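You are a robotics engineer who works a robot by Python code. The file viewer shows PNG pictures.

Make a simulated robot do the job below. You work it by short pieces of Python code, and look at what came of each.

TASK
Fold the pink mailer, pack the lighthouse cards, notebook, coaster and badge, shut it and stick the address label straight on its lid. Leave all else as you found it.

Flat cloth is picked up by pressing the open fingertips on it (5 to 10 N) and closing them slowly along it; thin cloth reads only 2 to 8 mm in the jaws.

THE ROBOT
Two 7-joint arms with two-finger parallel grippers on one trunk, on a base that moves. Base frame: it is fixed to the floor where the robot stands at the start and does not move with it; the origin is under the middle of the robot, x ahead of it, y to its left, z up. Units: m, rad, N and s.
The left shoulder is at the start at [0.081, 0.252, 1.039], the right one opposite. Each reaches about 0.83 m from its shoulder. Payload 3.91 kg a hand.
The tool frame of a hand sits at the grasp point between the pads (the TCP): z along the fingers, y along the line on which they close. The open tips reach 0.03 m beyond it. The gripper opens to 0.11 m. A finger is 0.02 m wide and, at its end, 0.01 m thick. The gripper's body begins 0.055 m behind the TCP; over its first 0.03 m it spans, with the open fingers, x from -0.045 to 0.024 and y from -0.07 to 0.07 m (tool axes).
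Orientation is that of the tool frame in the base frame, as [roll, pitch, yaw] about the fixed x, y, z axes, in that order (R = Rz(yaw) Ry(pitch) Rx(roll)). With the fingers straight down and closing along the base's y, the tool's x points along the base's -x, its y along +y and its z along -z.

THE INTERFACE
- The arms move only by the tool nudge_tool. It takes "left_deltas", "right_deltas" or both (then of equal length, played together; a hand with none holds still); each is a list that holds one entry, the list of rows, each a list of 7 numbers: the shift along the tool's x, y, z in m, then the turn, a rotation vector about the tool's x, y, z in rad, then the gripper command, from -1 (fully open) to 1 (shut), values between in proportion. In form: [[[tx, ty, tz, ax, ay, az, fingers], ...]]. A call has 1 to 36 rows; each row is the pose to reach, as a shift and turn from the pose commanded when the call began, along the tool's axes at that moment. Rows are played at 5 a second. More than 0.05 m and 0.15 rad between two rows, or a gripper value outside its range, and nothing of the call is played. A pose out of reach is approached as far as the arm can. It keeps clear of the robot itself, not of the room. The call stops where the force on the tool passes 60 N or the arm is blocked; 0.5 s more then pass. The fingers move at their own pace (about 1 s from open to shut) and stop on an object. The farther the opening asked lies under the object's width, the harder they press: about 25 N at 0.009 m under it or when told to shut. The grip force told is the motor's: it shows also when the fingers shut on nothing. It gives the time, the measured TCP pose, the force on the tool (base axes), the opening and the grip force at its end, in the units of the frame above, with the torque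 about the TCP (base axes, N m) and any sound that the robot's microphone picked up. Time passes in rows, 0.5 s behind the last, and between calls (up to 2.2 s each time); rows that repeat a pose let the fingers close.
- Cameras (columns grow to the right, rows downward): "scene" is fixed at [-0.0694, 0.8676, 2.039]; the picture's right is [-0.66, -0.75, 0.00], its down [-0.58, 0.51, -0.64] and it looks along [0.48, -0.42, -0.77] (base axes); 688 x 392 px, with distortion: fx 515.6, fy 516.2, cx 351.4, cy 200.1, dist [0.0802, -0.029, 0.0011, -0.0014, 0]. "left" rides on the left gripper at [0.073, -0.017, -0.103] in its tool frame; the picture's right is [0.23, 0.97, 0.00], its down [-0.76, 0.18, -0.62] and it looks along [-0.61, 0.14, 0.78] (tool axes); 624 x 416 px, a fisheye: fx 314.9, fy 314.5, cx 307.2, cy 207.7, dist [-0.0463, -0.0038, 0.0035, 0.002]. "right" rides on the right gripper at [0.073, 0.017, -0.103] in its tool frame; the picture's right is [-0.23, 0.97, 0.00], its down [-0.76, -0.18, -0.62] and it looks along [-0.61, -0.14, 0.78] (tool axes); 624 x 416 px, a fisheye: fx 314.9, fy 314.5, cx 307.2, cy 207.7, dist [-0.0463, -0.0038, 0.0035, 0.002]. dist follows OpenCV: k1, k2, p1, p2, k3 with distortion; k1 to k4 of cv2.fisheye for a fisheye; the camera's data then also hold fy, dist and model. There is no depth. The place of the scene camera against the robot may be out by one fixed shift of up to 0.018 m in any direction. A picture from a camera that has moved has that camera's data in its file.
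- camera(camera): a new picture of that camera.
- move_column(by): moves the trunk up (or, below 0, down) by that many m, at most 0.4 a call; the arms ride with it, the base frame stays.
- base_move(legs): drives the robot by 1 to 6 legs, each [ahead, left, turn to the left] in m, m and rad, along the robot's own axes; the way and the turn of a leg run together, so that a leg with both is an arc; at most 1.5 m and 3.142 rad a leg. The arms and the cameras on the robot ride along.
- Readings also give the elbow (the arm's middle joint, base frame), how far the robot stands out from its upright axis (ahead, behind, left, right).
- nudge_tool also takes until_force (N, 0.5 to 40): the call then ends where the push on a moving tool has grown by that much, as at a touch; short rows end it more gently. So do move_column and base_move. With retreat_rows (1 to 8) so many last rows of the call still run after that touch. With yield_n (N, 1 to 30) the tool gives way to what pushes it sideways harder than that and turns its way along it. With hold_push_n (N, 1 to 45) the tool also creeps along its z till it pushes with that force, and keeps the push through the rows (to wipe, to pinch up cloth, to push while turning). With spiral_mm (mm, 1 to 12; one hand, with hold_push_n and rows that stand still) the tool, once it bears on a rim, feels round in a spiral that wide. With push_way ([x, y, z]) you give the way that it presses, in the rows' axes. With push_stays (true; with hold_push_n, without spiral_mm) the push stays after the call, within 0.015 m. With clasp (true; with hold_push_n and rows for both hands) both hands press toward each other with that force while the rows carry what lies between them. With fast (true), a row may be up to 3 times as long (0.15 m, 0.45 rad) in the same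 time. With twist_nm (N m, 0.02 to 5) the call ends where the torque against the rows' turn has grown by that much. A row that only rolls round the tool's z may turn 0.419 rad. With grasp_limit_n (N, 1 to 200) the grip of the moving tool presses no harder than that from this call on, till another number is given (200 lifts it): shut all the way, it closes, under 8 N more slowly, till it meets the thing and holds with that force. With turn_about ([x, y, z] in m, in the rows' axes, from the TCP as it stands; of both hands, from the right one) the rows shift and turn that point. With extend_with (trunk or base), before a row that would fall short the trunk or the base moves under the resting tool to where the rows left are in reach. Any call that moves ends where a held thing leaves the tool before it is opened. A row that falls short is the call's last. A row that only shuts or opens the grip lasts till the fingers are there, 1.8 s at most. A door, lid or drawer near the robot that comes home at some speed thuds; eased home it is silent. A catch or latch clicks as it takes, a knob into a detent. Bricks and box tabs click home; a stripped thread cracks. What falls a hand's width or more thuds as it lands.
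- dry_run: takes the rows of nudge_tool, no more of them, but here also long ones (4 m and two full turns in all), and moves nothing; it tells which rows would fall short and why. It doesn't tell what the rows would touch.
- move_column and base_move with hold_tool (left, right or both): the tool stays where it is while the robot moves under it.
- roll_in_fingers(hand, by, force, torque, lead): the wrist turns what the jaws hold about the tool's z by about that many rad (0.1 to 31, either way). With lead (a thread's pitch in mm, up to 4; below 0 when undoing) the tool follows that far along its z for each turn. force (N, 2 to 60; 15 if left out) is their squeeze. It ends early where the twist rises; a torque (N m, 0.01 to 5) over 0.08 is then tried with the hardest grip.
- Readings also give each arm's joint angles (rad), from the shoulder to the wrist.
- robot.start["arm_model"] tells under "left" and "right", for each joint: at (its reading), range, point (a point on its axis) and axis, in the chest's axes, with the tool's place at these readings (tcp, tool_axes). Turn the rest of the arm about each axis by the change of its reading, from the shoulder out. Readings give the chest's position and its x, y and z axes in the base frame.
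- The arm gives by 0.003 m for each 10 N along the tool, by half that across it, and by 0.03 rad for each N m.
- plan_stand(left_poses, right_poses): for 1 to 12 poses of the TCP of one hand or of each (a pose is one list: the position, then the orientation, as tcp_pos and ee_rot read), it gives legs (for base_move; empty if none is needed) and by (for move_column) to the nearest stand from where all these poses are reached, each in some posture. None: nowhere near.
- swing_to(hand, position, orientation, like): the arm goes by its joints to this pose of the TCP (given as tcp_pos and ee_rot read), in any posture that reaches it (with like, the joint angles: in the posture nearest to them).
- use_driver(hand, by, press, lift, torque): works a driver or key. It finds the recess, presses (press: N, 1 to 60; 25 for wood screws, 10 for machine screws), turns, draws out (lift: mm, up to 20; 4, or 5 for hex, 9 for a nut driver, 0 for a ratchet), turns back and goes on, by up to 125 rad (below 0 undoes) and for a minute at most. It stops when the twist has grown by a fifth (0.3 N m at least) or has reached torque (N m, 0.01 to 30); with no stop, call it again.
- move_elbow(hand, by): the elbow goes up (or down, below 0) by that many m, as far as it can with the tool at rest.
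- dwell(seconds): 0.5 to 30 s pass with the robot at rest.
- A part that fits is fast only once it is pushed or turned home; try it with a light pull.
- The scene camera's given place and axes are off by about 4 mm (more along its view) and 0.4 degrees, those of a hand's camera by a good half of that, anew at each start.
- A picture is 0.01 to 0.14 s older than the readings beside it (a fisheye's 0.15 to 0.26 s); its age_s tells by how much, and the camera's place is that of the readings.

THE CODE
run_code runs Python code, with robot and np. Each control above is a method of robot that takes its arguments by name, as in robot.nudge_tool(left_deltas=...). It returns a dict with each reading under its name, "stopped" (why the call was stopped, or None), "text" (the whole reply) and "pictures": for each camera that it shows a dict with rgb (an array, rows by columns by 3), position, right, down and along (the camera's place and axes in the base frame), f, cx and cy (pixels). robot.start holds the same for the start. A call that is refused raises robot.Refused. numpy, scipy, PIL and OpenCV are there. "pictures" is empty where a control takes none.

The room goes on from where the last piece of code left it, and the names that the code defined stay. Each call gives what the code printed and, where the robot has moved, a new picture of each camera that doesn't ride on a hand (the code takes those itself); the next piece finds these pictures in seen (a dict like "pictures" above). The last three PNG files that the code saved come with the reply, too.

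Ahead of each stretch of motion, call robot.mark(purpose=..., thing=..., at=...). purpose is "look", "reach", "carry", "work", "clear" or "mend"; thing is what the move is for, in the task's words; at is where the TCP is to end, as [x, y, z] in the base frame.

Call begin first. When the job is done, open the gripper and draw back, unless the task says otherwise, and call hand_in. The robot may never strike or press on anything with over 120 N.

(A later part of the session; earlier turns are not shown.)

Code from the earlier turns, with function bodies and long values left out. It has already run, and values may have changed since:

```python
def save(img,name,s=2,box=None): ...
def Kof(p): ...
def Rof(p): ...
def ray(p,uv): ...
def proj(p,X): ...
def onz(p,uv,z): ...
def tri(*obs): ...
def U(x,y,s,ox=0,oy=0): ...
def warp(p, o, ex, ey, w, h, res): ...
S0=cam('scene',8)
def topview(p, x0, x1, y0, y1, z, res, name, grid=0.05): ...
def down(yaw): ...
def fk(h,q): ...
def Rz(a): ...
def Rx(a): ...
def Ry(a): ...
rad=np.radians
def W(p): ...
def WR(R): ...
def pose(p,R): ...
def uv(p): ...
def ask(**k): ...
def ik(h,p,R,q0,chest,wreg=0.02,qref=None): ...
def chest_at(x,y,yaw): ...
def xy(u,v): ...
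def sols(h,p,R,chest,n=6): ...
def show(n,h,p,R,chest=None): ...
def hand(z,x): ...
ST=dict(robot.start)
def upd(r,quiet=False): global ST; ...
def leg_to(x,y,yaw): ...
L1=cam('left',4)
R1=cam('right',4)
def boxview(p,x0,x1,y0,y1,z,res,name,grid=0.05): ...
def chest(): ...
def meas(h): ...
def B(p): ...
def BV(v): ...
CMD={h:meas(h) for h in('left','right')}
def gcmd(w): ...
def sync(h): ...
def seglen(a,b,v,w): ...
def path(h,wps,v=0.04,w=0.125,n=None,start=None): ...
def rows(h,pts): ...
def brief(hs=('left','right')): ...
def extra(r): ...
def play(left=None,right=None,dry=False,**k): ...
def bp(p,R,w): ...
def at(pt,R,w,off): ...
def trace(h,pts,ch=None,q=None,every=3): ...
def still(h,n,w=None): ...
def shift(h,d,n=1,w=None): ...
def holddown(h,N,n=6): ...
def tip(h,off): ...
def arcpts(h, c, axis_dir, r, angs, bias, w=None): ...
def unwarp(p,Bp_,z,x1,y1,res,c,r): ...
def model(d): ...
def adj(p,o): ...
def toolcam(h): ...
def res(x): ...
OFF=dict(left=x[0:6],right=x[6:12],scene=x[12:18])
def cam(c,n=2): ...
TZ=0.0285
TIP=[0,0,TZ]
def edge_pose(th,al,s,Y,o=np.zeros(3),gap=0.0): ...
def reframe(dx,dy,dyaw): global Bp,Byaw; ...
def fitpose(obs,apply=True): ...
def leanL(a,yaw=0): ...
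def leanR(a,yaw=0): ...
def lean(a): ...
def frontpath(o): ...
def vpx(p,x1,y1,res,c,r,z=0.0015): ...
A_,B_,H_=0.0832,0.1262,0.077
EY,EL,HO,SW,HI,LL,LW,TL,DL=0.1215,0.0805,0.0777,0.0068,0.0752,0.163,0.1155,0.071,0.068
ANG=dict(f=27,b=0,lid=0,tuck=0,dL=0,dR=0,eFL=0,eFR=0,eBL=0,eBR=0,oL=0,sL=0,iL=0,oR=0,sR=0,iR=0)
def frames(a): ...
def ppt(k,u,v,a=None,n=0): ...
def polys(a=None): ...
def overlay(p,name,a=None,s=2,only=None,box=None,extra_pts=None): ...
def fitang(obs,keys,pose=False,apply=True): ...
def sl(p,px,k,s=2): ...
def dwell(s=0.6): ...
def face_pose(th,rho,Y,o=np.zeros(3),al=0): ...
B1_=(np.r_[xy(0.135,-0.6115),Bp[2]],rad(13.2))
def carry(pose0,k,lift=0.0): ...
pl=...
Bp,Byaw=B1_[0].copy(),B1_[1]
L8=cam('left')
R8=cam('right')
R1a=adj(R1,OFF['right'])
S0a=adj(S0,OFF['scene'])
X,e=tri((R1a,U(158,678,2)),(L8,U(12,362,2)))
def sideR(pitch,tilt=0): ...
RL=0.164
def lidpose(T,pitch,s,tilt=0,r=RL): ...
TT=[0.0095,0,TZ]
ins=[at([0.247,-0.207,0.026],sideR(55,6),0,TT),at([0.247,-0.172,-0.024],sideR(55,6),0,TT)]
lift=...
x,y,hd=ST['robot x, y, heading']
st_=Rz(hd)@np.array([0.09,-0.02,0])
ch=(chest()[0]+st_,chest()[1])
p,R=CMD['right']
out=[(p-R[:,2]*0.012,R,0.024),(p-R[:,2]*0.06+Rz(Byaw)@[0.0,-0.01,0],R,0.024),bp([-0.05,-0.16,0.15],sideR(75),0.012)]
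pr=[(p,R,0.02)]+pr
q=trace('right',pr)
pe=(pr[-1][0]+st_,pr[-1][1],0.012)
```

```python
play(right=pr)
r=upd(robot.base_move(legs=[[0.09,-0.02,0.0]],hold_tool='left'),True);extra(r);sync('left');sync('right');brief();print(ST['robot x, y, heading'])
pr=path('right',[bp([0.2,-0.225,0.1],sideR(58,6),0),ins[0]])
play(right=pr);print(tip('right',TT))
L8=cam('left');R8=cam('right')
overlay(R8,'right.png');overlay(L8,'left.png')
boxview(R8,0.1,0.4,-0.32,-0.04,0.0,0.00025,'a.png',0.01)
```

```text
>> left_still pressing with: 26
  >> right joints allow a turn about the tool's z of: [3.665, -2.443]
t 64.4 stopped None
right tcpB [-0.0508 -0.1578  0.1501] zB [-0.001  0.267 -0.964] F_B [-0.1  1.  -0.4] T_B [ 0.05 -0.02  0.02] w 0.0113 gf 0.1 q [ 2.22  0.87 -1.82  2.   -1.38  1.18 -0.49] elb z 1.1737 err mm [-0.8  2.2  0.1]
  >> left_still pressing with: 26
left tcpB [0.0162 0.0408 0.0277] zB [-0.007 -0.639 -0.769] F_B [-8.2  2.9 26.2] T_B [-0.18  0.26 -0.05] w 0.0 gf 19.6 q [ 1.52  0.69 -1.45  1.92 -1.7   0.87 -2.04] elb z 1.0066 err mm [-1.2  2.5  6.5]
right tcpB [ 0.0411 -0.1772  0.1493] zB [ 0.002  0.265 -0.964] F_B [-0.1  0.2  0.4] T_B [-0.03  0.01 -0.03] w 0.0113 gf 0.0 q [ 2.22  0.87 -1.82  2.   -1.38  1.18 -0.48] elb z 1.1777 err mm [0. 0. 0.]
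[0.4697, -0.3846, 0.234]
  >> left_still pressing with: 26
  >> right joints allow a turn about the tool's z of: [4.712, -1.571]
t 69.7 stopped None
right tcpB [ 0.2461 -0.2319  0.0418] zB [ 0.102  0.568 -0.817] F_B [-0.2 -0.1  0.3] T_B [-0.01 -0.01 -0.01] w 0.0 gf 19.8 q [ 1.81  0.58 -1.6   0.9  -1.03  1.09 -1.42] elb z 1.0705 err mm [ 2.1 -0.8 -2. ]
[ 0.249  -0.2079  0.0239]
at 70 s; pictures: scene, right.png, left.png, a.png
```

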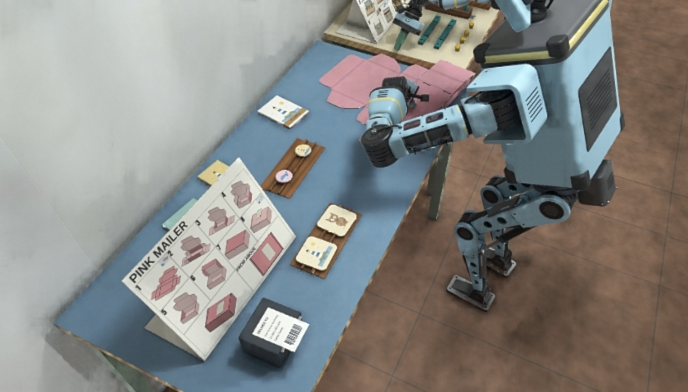

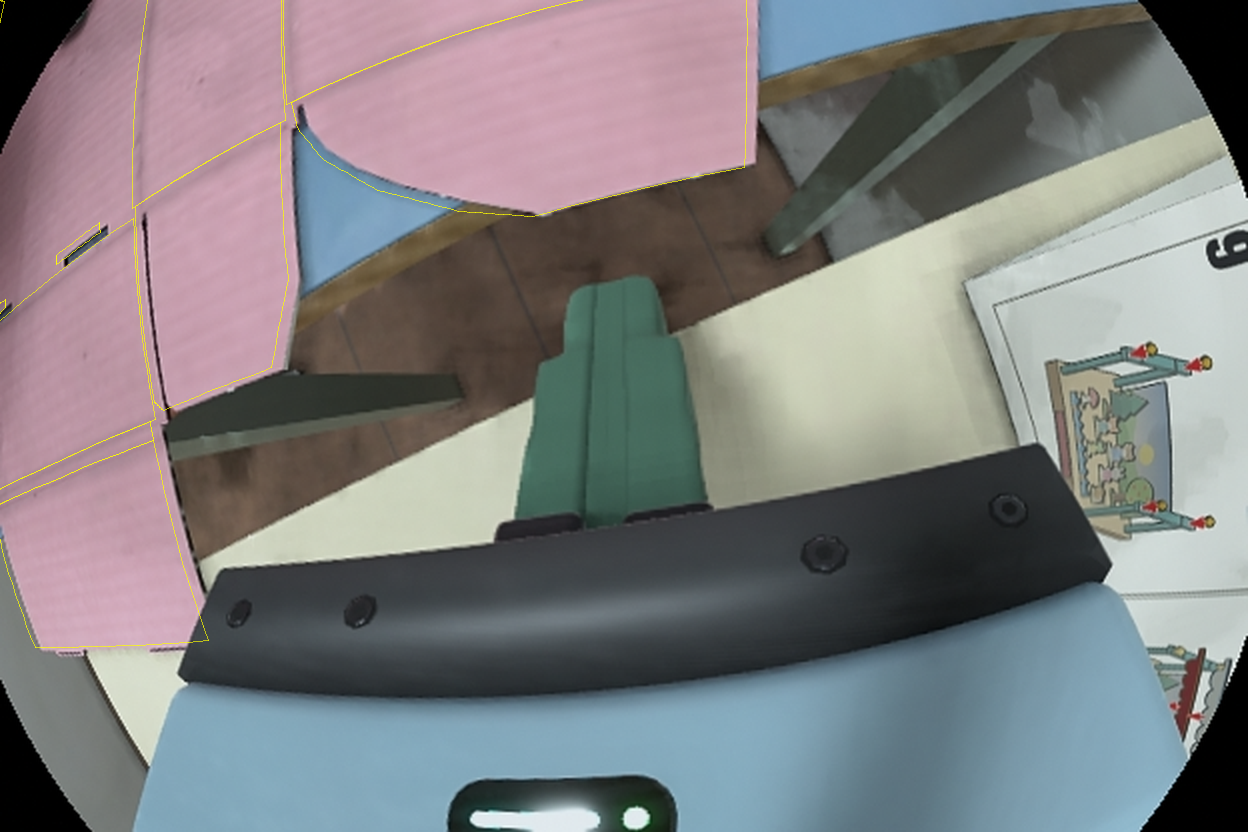

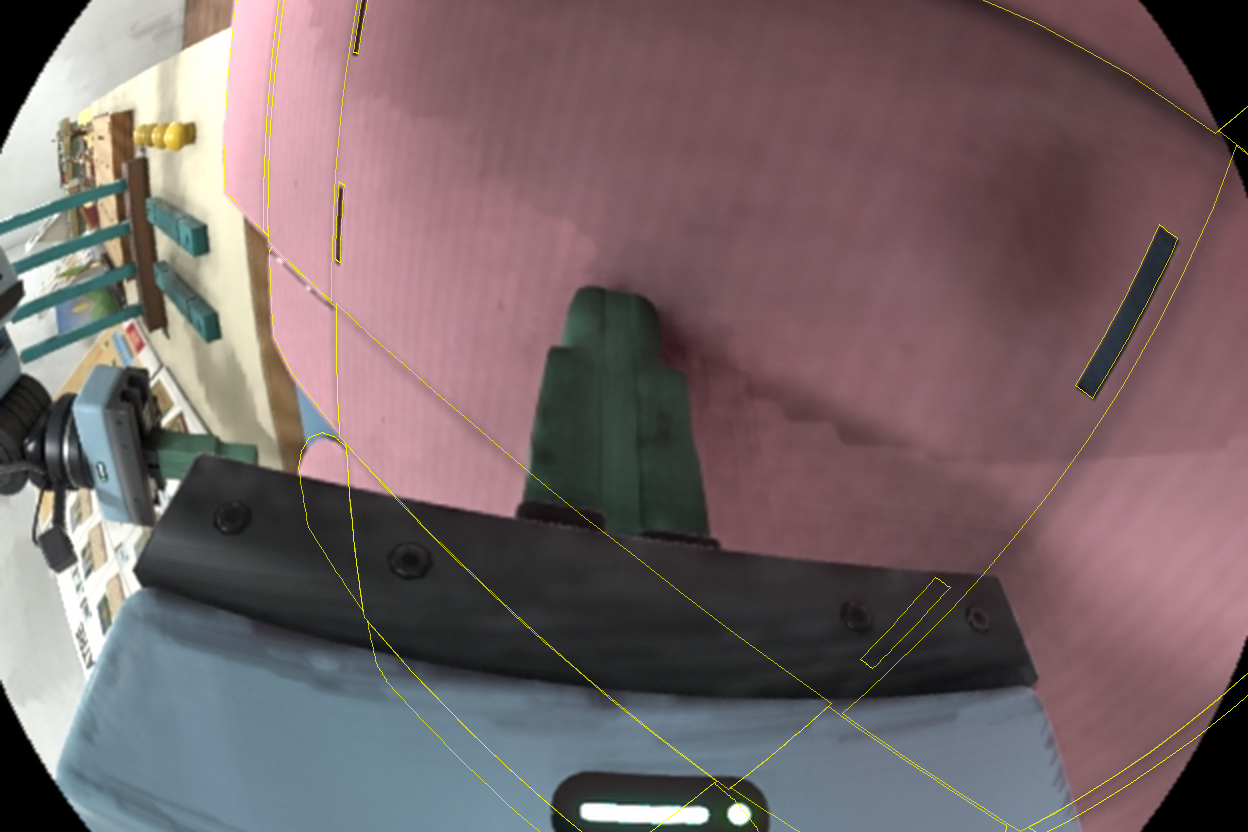

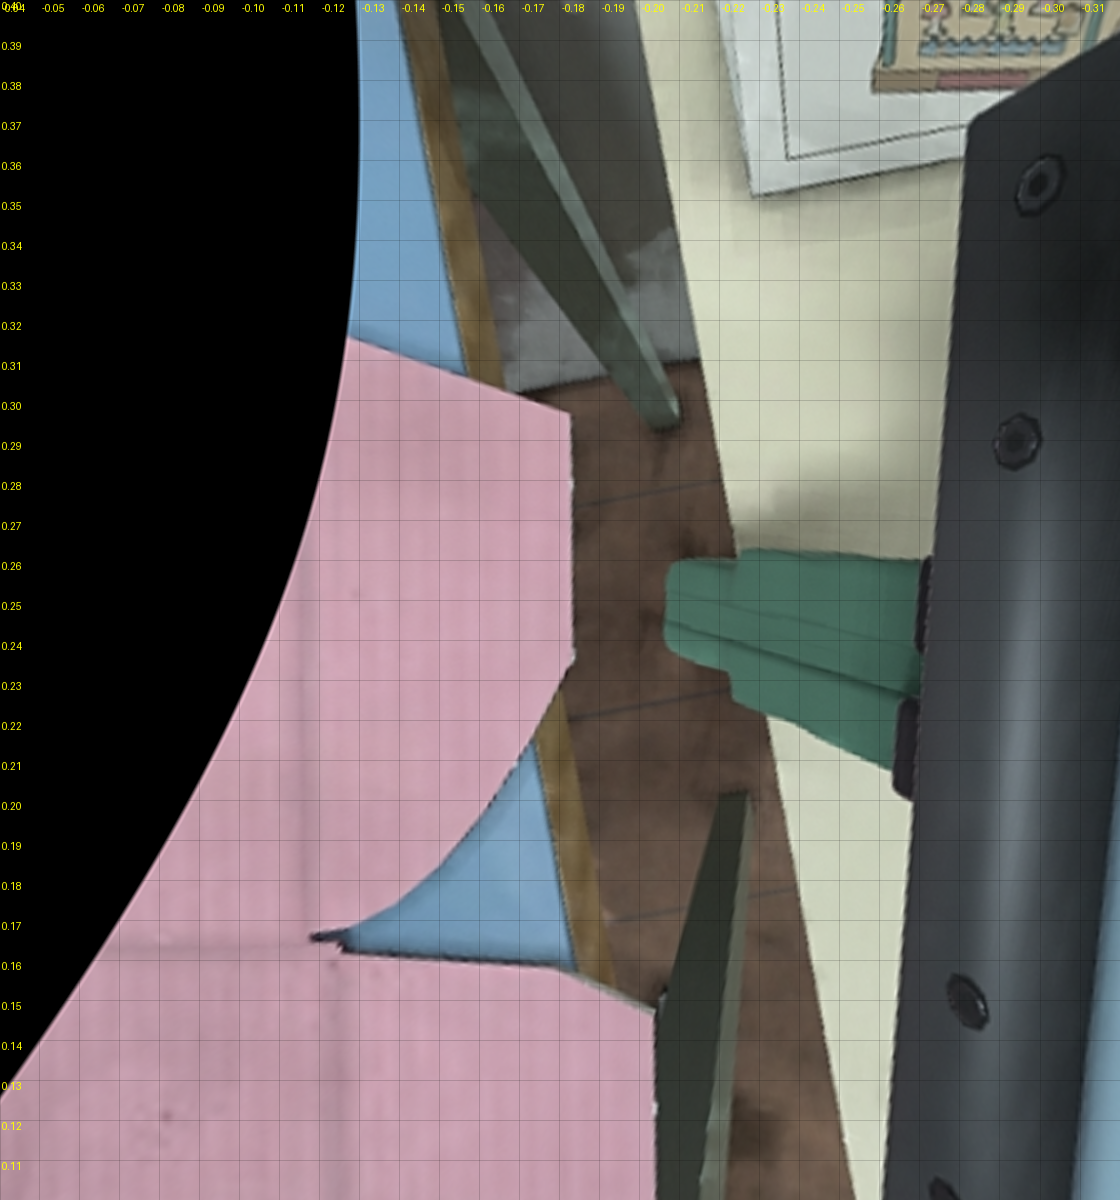

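```python
sync('right');RL=0.172
wp=[at([0.256,-0.190,-0.001],sideR(55,6),0,TT),at([0.256,-0.1745,-0.020],sideR(55,6),0,TT),at([0.256,-0.173,-0.010],sideR(54,6),0,TT),lidpose(6,50,0.022,6,RL),lidpose(12,44,0.03,6,RL),lidpose(20,35,0.036,6,RL),lidpose(30,22,0.042,4,RL)]
for w_ in wp: print(B(w_[0]+w_[1]@TT))
pr=path('right',wp[:2],v=0.012)+path('right',wp[2:],v=0.012,w=0.09,start=wp[1])
robot.mark(purpose='work',thing='pink mailer',at=list(map(float,pr[-1][0])))
play(right=pr);brief(['left'])
L8=cam('left');R8=cam('right')
ANG['b']=22
overlay(R8,'right.png');overlay(L8,'left.png')
```

```text
[ 0.256 -0.19  -0.001]
[ 0.256  -0.1745 -0.02  ]
[ 0.256 -0.173 -0.01 ]
[ 0.2571 -0.169   0.0013]
[ 0.2575 -0.1618  0.0153]
[ 0.2548 -0.1542  0.0387]
[ 0.2455 -0.1448  0.0706]
  >> left_still pressing with: 26
  >> right joints allow a turn about the tool's z of: [5.061, -1.396]
t 72.9 stopped None
right tcpB [ 0.2425 -0.1746  0.075 ] zB [ 0.071  0.924 -0.375] F_B [-0.7 -0.9 -2.3] T_B [-0.08 -0.02  0.01] w 0.0 gf 19.4 q [ 1.61  0.49 -1.25  0.72 -0.67  1.23 -1.69] elb z 1.0215 err mm [-1.   0.2  2.6]
left tcpB [0.0188 0.0408 0.0285] zB [-0.    -0.641 -0.768] F_B [-4.4  5.6 24.1] T_B [-0.17  0.07  0.  ] w 0.0 gf 19.2 q [ 1.53  0.69 -1.45  1.92 -1.71  0.87 -2.04] elb z 1.0075 err mm [1.4 2.6 7.3]
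at 73 s; pictures: scene, right.png, left.png
```

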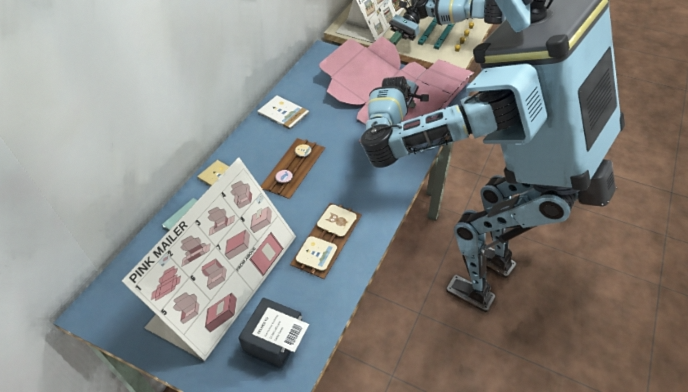

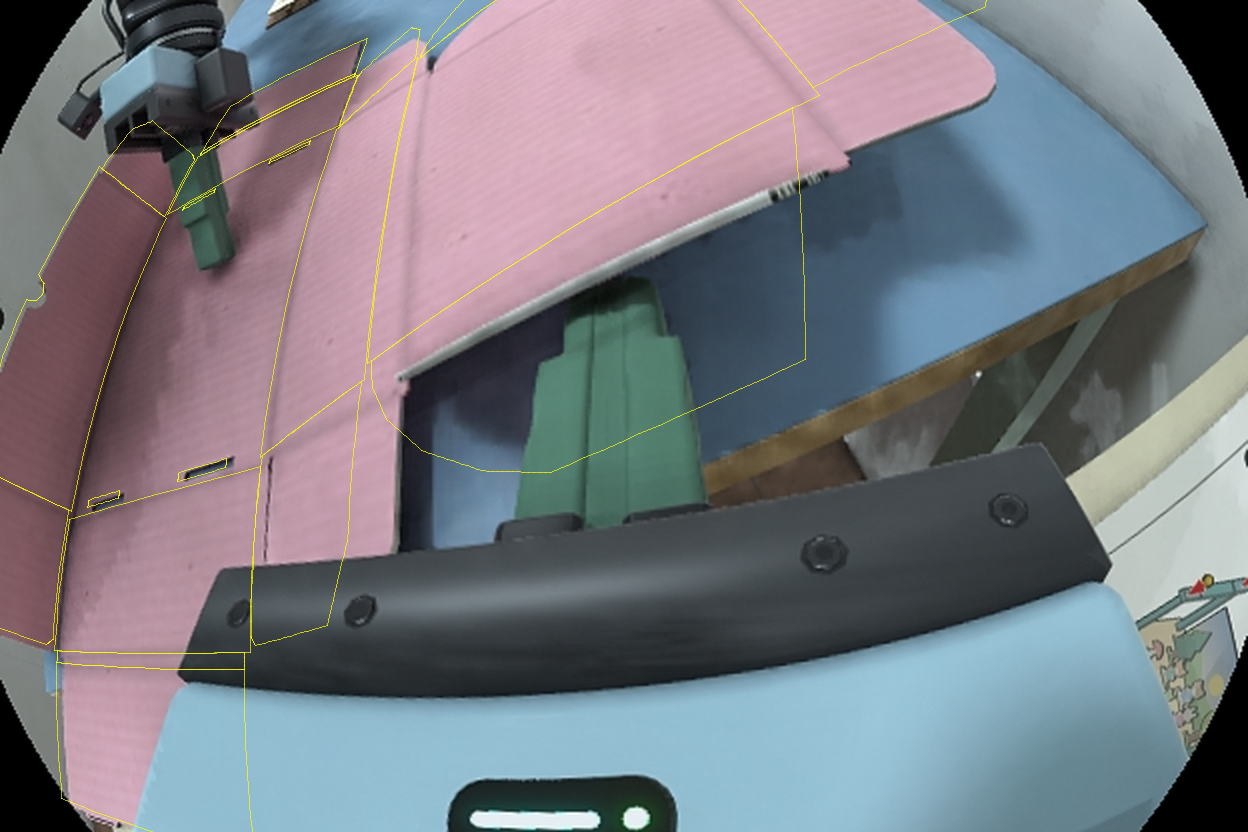

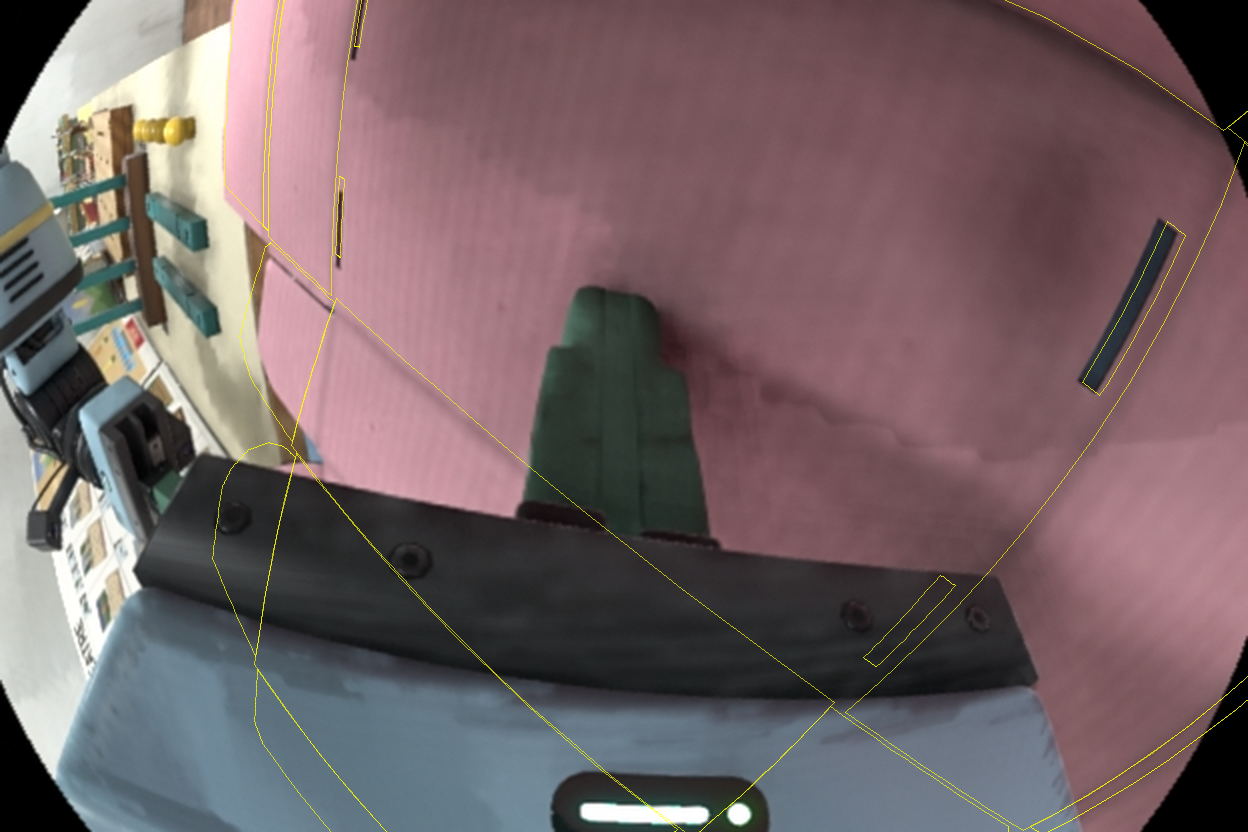

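```python
ANG.update(b=10,lid=5,dR=65)
fitang([sl(R8,(206,469),'BR'),sl(R8,(105,502),'FR'),sl(L8,(1128,307),'FL'),sl(L8,(339,229),'BR'),(R8,U(850,160,2),'lid',LL,-LW),(R8,U(402,380,2),'lid',0,-LW),(R8,U(775,197,2),'dR',DL,0.1355),(R8,U(430,66,2),'lid',0,LW)],['b','lid','dR'],pose=True)
overlay(R8,'right.png');print(tip('right',TT),ppt('dR',DL,0.09),ppt('dR',0,0.09));dwell(0.6)
save(cam('scene',4)['rgb'],'b.png',7,(310,10,490,130))
```

```text
pose mm,deg [ 1.8  -1.28  0.6 ] {'b': np.float64(12.3), 'lid': np.float64(5.0), 'dR': np.float64(43.8)} res px [-0.4  0.9  0.2 -0.3  0.   0.5 -0.2 -2.6  0.2 -0.5 -0.4 -1.6  0.7 -0.3  0.7  3.6]
[ 0.2412 -0.1459  0.0731] [ 0.2312 -0.1646  0.0894] [ 0.2452 -0.1155  0.0445]
  >> left_mean force: [-4.74, 3.16, 25.66]
  >> left_still pressing with: 26
  >> right_mean force: [0.26, -1.52, -2.2]
left F_B [-3.87  4.18 25.66] T_B [-0.168  0.113 -0.01 ]
right F_B [-0.1  -1.54 -2.2 ] T_B [-0.099 -0.027  0.02 ]
at 73 s; pictures: scene, right.png, b.png
```

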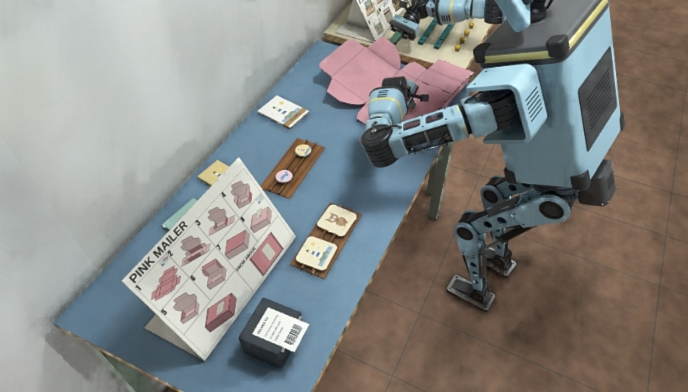

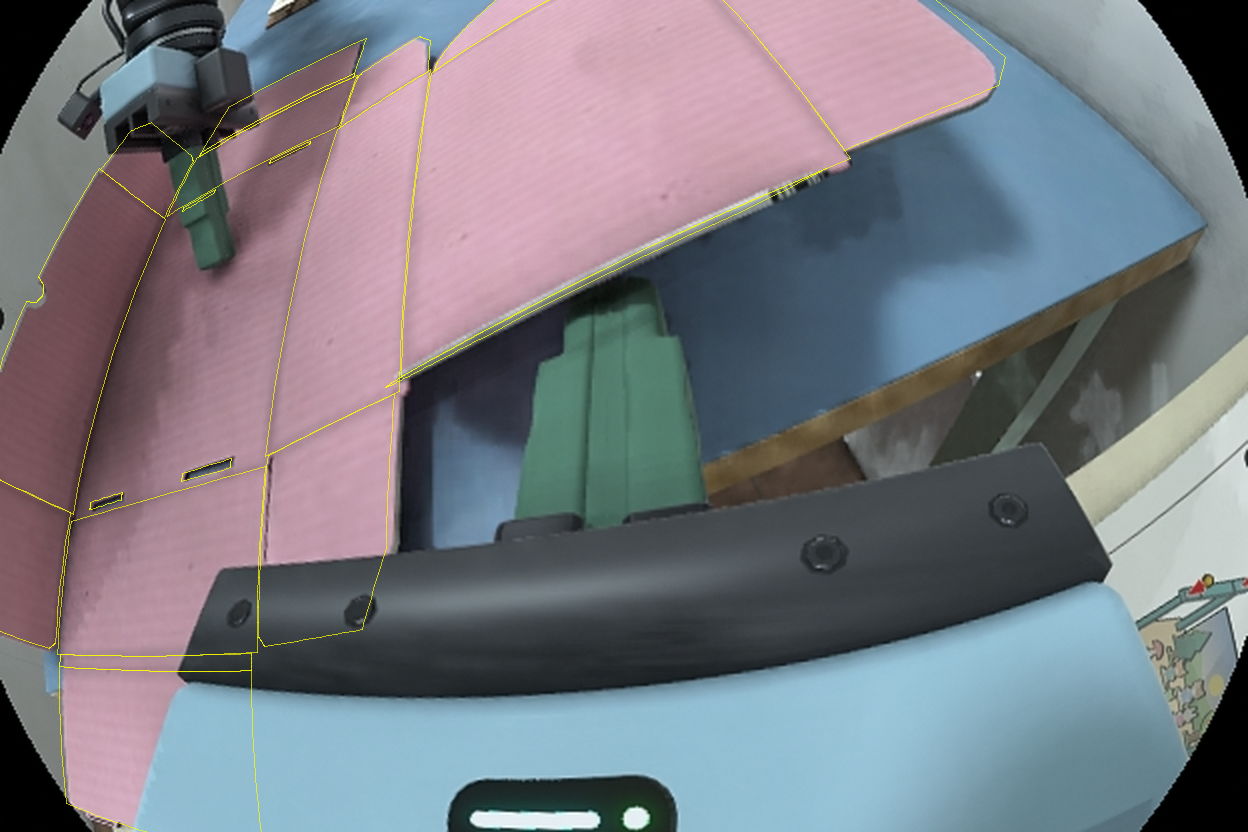

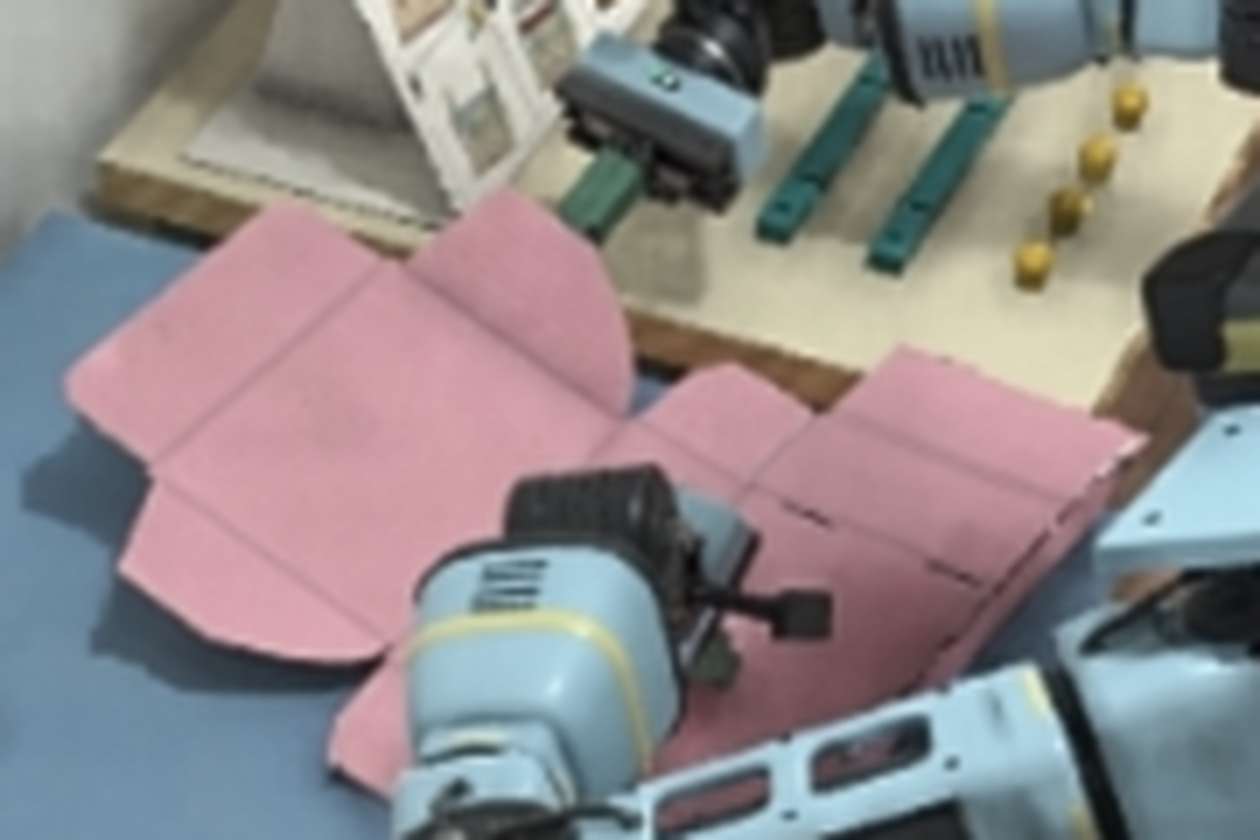

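```python
def lidpose(T,pitch,s,tilt=0,r=RL,Y=-0.1155):
    N=np.array([-np.sin(rad(T)),0,np.cos(rad(T))]);R=sideR(pitch,tilt)
    E=np.array([A_+r*np.cos(rad(T)),Y,r*np.sin(rad(T))])
    k=N@R; off=np.array([0.0095*np.clip(k[0]*2.5,-1,1),0.011*np.clip(k[1]*2,-1,1),TZ-s])
    return at(E,R,0.0,off)
wp=[at([0.246,-0.134,0.053],sideR(22,4),0,TT),lidpose(13,21,0.009,4,0.168),lidpose(22,19,0.011,3,0.166),lidpose(35,15,0.011,0,0.165),lidpose(50,13,0.011,-4,0.165)]
for w_ in wp: print(B(w_[0]+w_[1]@TT))
pr=path('right',wp[:2],v=0.016)+path('right',wp[2:],v=0.022,start=wp[1])
trace('right',pr)
robot.mark(purpose='work',thing='pink mailer',at=list(map(float,pr[-1][0])))
play(right=pr);brief(['left'])
L8=cam('left');R8=cam('right')
ANG.update(b=45,lid=5,dR=15)
overlay(R8,'right.png');overlay(L8,'left.png')
```

```text
[ 0.246 -0.134  0.053]
[ 0.2519 -0.1074  0.0347]
[ 0.2456 -0.1055  0.0587]
[ 0.2294 -0.1049  0.0918]
[ 0.1995 -0.1041  0.1238]
   0 [ 1.61  0.43 -1.25  0.62 -0.67  1.26 -1.74] err 0.0000 elbowB [-0.07 -0.36  0.21]
   3 [ 1.61  0.24 -1.24  0.32 -0.66  1.34 -1.85] err 0.0001 elbowB [-0.05 -0.3   0.21]
   6 [ 1.6   0.42 -1.21  0.69 -0.61  1.3  -1.71] err 0.0000 elbowB [-0.07 -0.36  0.21]
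   8 [ 1.59  0.52 -1.2   0.91 -0.59  1.29 -1.63] err 0.0000 elbowB [-0.08 -0.39  0.21]
  >> left_still pressing with: 26
  >> right joints allow a turn about the tool's z of: [5.061, -1.396]
t 75.7 stopped None
right tcpB [ 0.2016 -0.1328  0.1219] zB [-0.063  0.973 -0.224] F_B [ 1.  -0.   0.2] T_B [0.03 0.03 0.04] w 0.0 gf 19.2 q [ 1.59  0.52 -1.22  0.9  -0.56  1.28 -1.64] elb z 1.019 err mm [0.2 1.1 1. ]
left tcpB [0.0175 0.0418 0.0285] zB [-0.007 -0.64  -0.768] F_B [-3.9  3.5 26.1] T_B [-0.24  0.08 -0.01] w 0.0 gf 19.3 q [ 1.52  0.69 -1.45  1.91 -1.71  0.87 -2.04] elb z 1.0093 err mm [1.5 2.4 7.3]
at 76 s; pictures: scene, right.png, left.png
```

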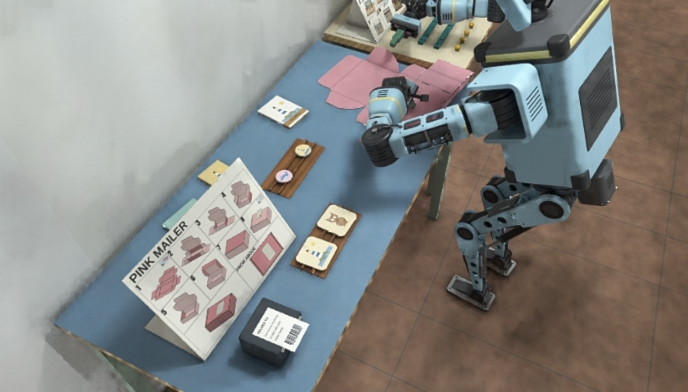

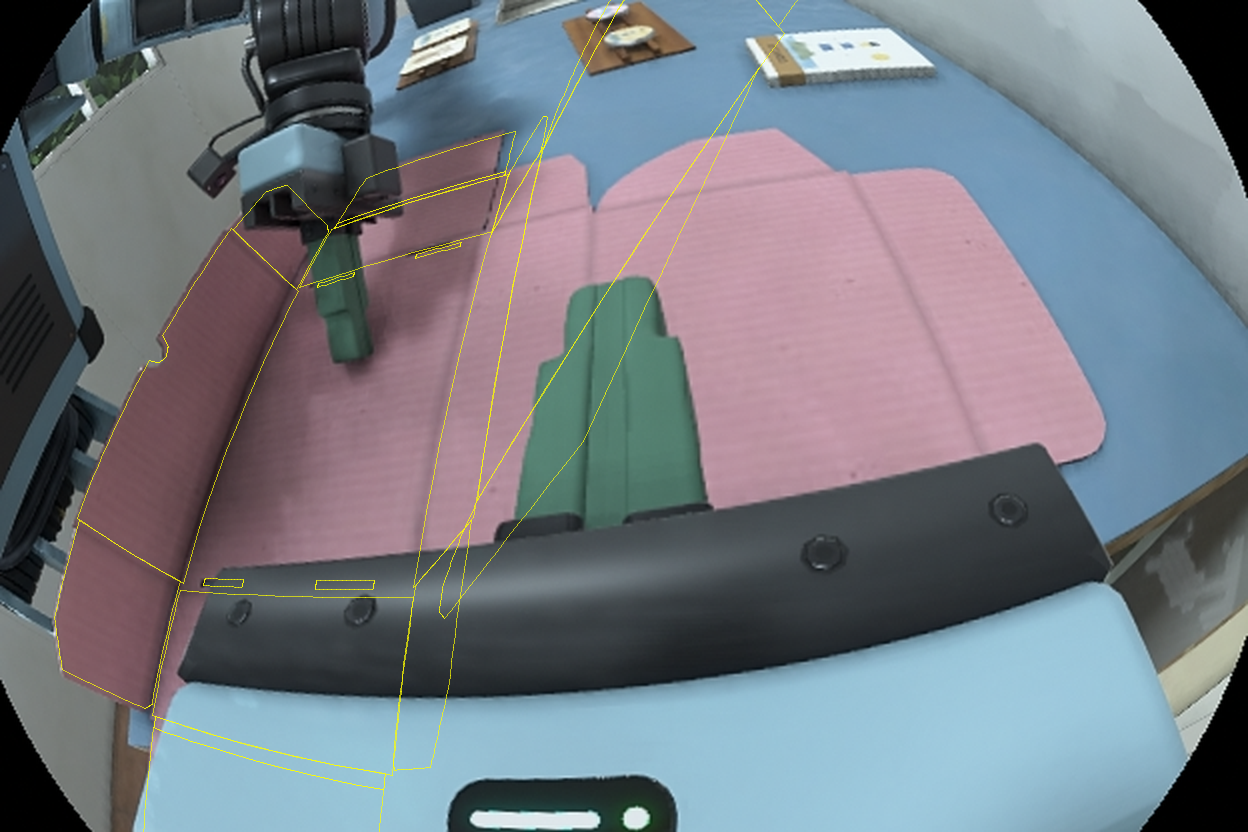

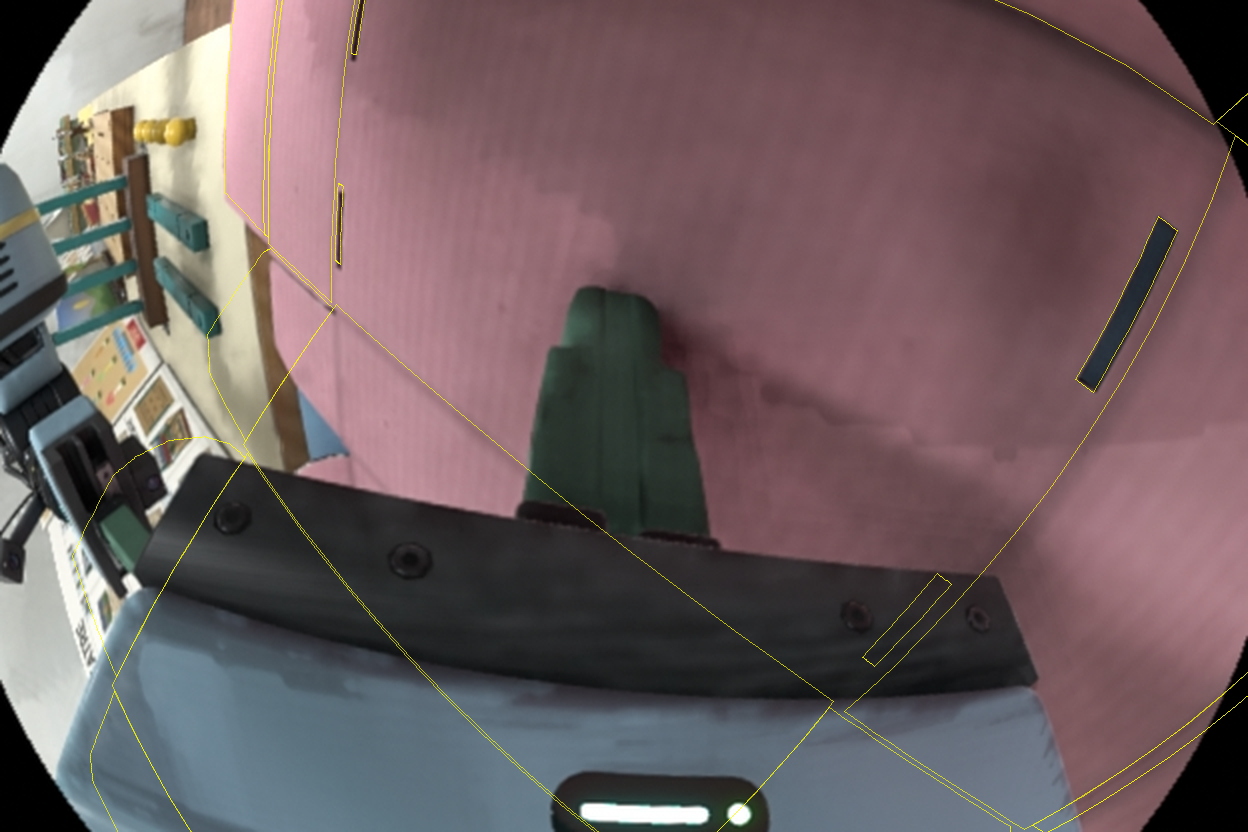

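```python
S8=cam('scene',6)
ANG.update(b=0,lid=0,dR=50)
overlay(S8,'b.png',s=9,box=(310,25,470,135));overlay(R8,'right.png')
save(S8['rgb'],'a.png',12,(345,30,435,100))
```

```text
at 76 s; pictures: b.png, right.png, a.png
```

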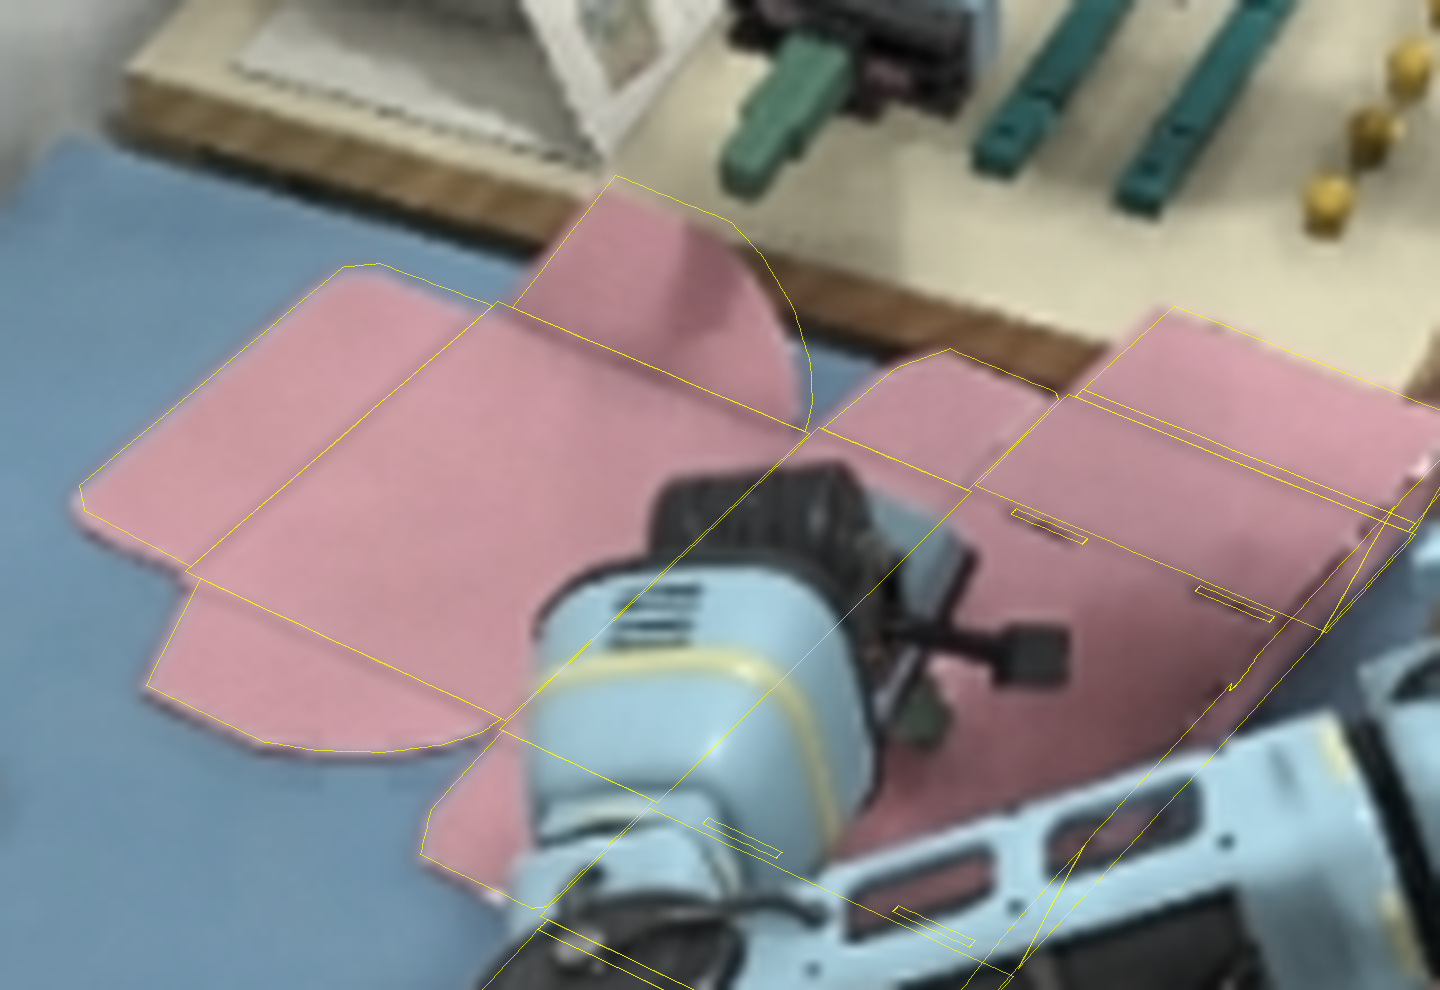

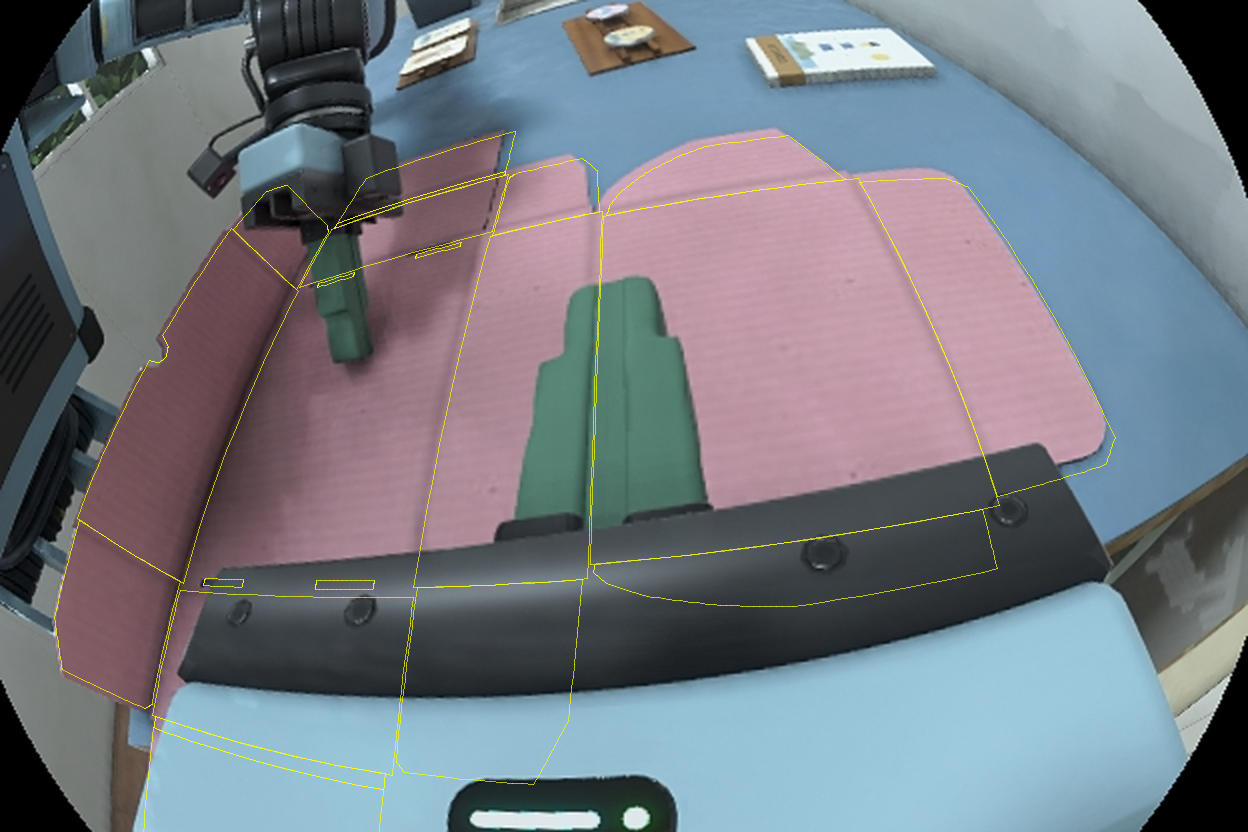

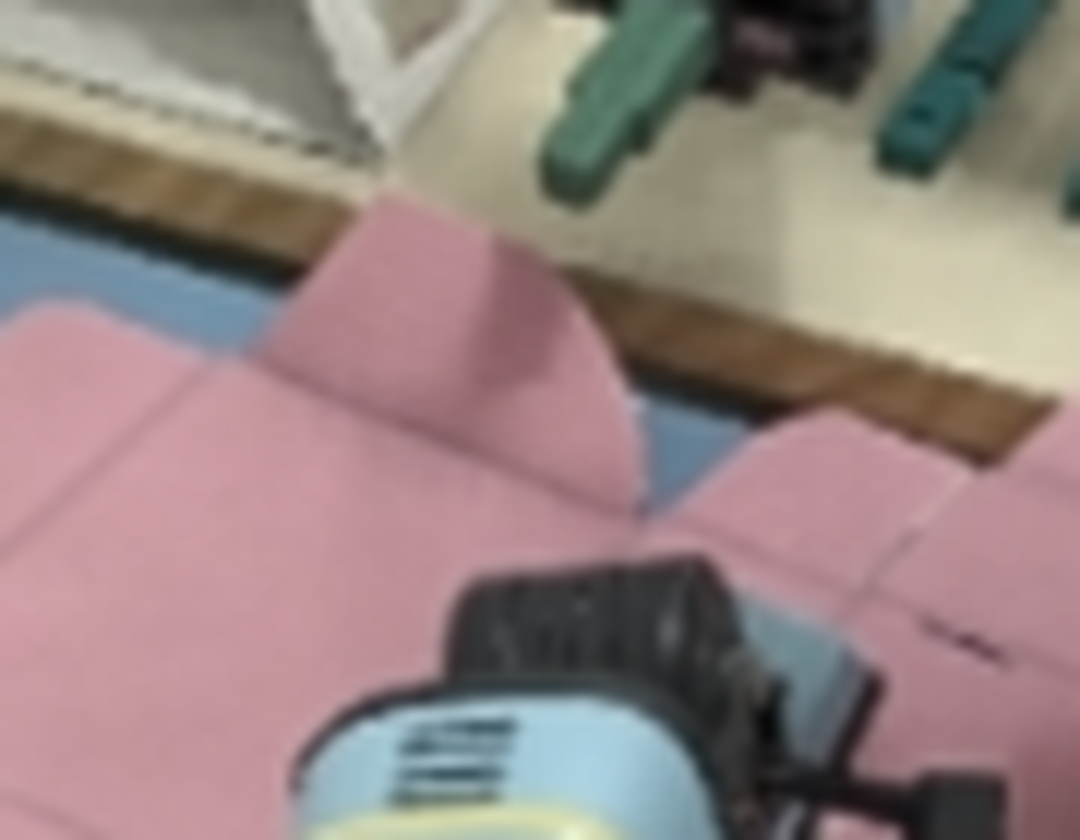

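```python
fitang([(S8,U(605,186,9,310,25),'dR',DL,0.1355),(S8,U(718,235,9,310,25),'dR',DL,0.074)],['dR'])
def flaphand(b,lid,d,u=0.05,v=0.095,w=0.0,psi=0):
    a=dict(ANG,b=b,lid=lid,dR=d);o,e,s,n=frames(a)['dR']
    return bp(o+u*e+v*s-0.0005*n,hand(-e,s)@Ry(rad(psi)),w)
sync('right')
d0=ANG['dR']
wp=[flaphand(1.5,0,d0,u=0.125,v=0.085,w=0.045)]
pr=path('right',wp);trace('right',pr)
q=trace('right',path('right',[flaphand(1.5,0,d0),flaphand(10,4,62),flaphand(25,5,54),flaphand(50,4,50),flaphand(78,4,48)],start=wp[0]),q=trace('right',pr,every=100))
print([round(B(p+R@TIP)[2],3) for p,R,w in pr])
play(right=pr,dry=True)
```

```text
pose mm,deg [0. 0. 0.] {'dR': np.float64(49.1)} res px [ 0.5 -1.5  1.1 -1.5]
   0 [ 1.6   0.55 -1.25  0.94 -0.57  1.22 -1.52] err 0.0000 elbowB [-0.08 -0.4   0.22]
   3 [ 1.66  0.61 -1.36  1.03 -0.6   1.08 -1.14] err 0.0000 elbowB [-0.09 -0.42  0.24]
   6 [ 1.76  0.64 -1.49  1.06 -0.65  1.01 -0.75] err 0.0000 elbowB [-0.09 -0.42  0.26]
   9 [ 1.86  0.62 -1.63  1.02 -0.7   1.02 -0.37] err 0.0000 elbowB [-0.08 -0.42  0.29]
   12 [ 1.94  0.54 -1.75  0.89 -0.71  1.13 -0.04] err 0.0000 elbowB [-0.06 -0.39  0.31]
   13 [ 1.96  0.5  -1.79  0.82 -0.71  1.18  0.06] err 0.0000 elbowB [-0.06 -0.38  0.31]
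   0 [ 1.6   0.55 -1.25  0.94 -0.57  1.22 -1.52] err 0.0000 elbowB [-0.08 -0.4   0.22]
   13 [ 1.96  0.5  -1.79  0.82 -0.71  1.18  0.06] err 0.0000 elbowB [-0.06 -0.38  0.31]
   0 [ 1.89  0.4  -1.78  0.7  -0.7   1.15  0.02] err 0.0001 elbowB [-0.05 -0.35  0.29]
   3 [ 1.97  0.43 -1.9   0.95 -0.85  0.9   0.18] err 0.0002 elbowB [-0.05 -0.36  0.31]
   6 [ 2.13  0.6  -2.02  1.38 -1.06  0.57  0.37] err 0.0000 elbowB [-0.07 -0.41  0.35]
   9 [ 2.31  0.73 -2.23  1.71 -1.39  0.16  0.59] err 0.0001 elbowB [-0.1  -0.45  0.39]
   12 [ 2.51  0.74 -2.54  2.   -0.74 -0.36 -0.21] err 0.0000 elbowB [-0.12 -0.46  0.44]
   15 [ 2.43  0.87 -2.53  2.21 -0.85 -0.68 -0.52] err 0.0000 elbowB [-0.14 -0.49  0.4 ]
   16 [ 2.38  0.91 -2.54  2.25 -0.94 -0.78 -0.59] err 0.0000 elbowB [-0.15 -0.5   0.39]
[np.float64(0.113), np.float64(0.11), np.float64(0.108), np.float64(0.105), np.float64(0.102), np.float64(0.099), np.float64(0.097), np.float64(0.094), np.float64(0.091), np.float64(0.088), np.float64(0.086), np.float64(0.083), np.float64(0.08), np.float64(0.078)]
14 rows: every row is in reach
at 76 s; pictures: scene
```

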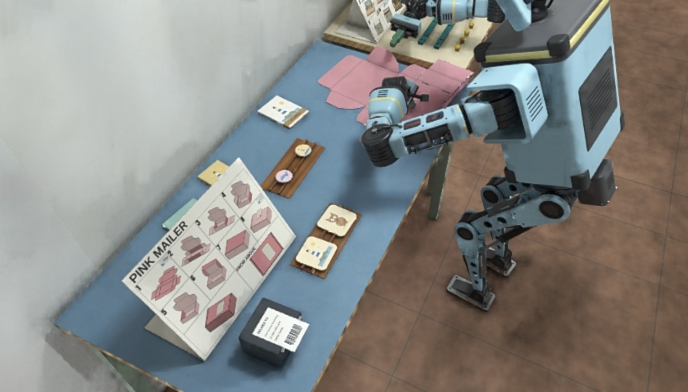

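```python
wp=[flaphand(1.5,0,58,u=0.125,v=0.088,w=0.05)]
pr=path('right',wp)
robot.mark(purpose='mend',thing='pink mailer',at=list(map(float,flaphand(1.5,0,58)[0])))
play(right=pr)
R8=cam('right');ANG.update(b=1.5,dR=58);overlay(R8,'right.png')
```

```text
>> left_still pressing with: 26
  >> right joints allow a turn about the tool's z of: [2.967, -3.316]
t 78.8 stopped None
right tcpB [ 0.2477 -0.1825  0.1112] zB [ 0.024  0.53  -0.848] F_B [-0.3  0.7 -0.3] T_B [-0.01  0.    0.02] w 0.0499 gf 0.0 q [ 2.05  0.45 -1.88  0.86 -0.8   1.16  0.2 ] elb z 1.1346 err mm [ 1.6 -0.3 -0. ]
at 79 s; pictures: scene, right.png
```

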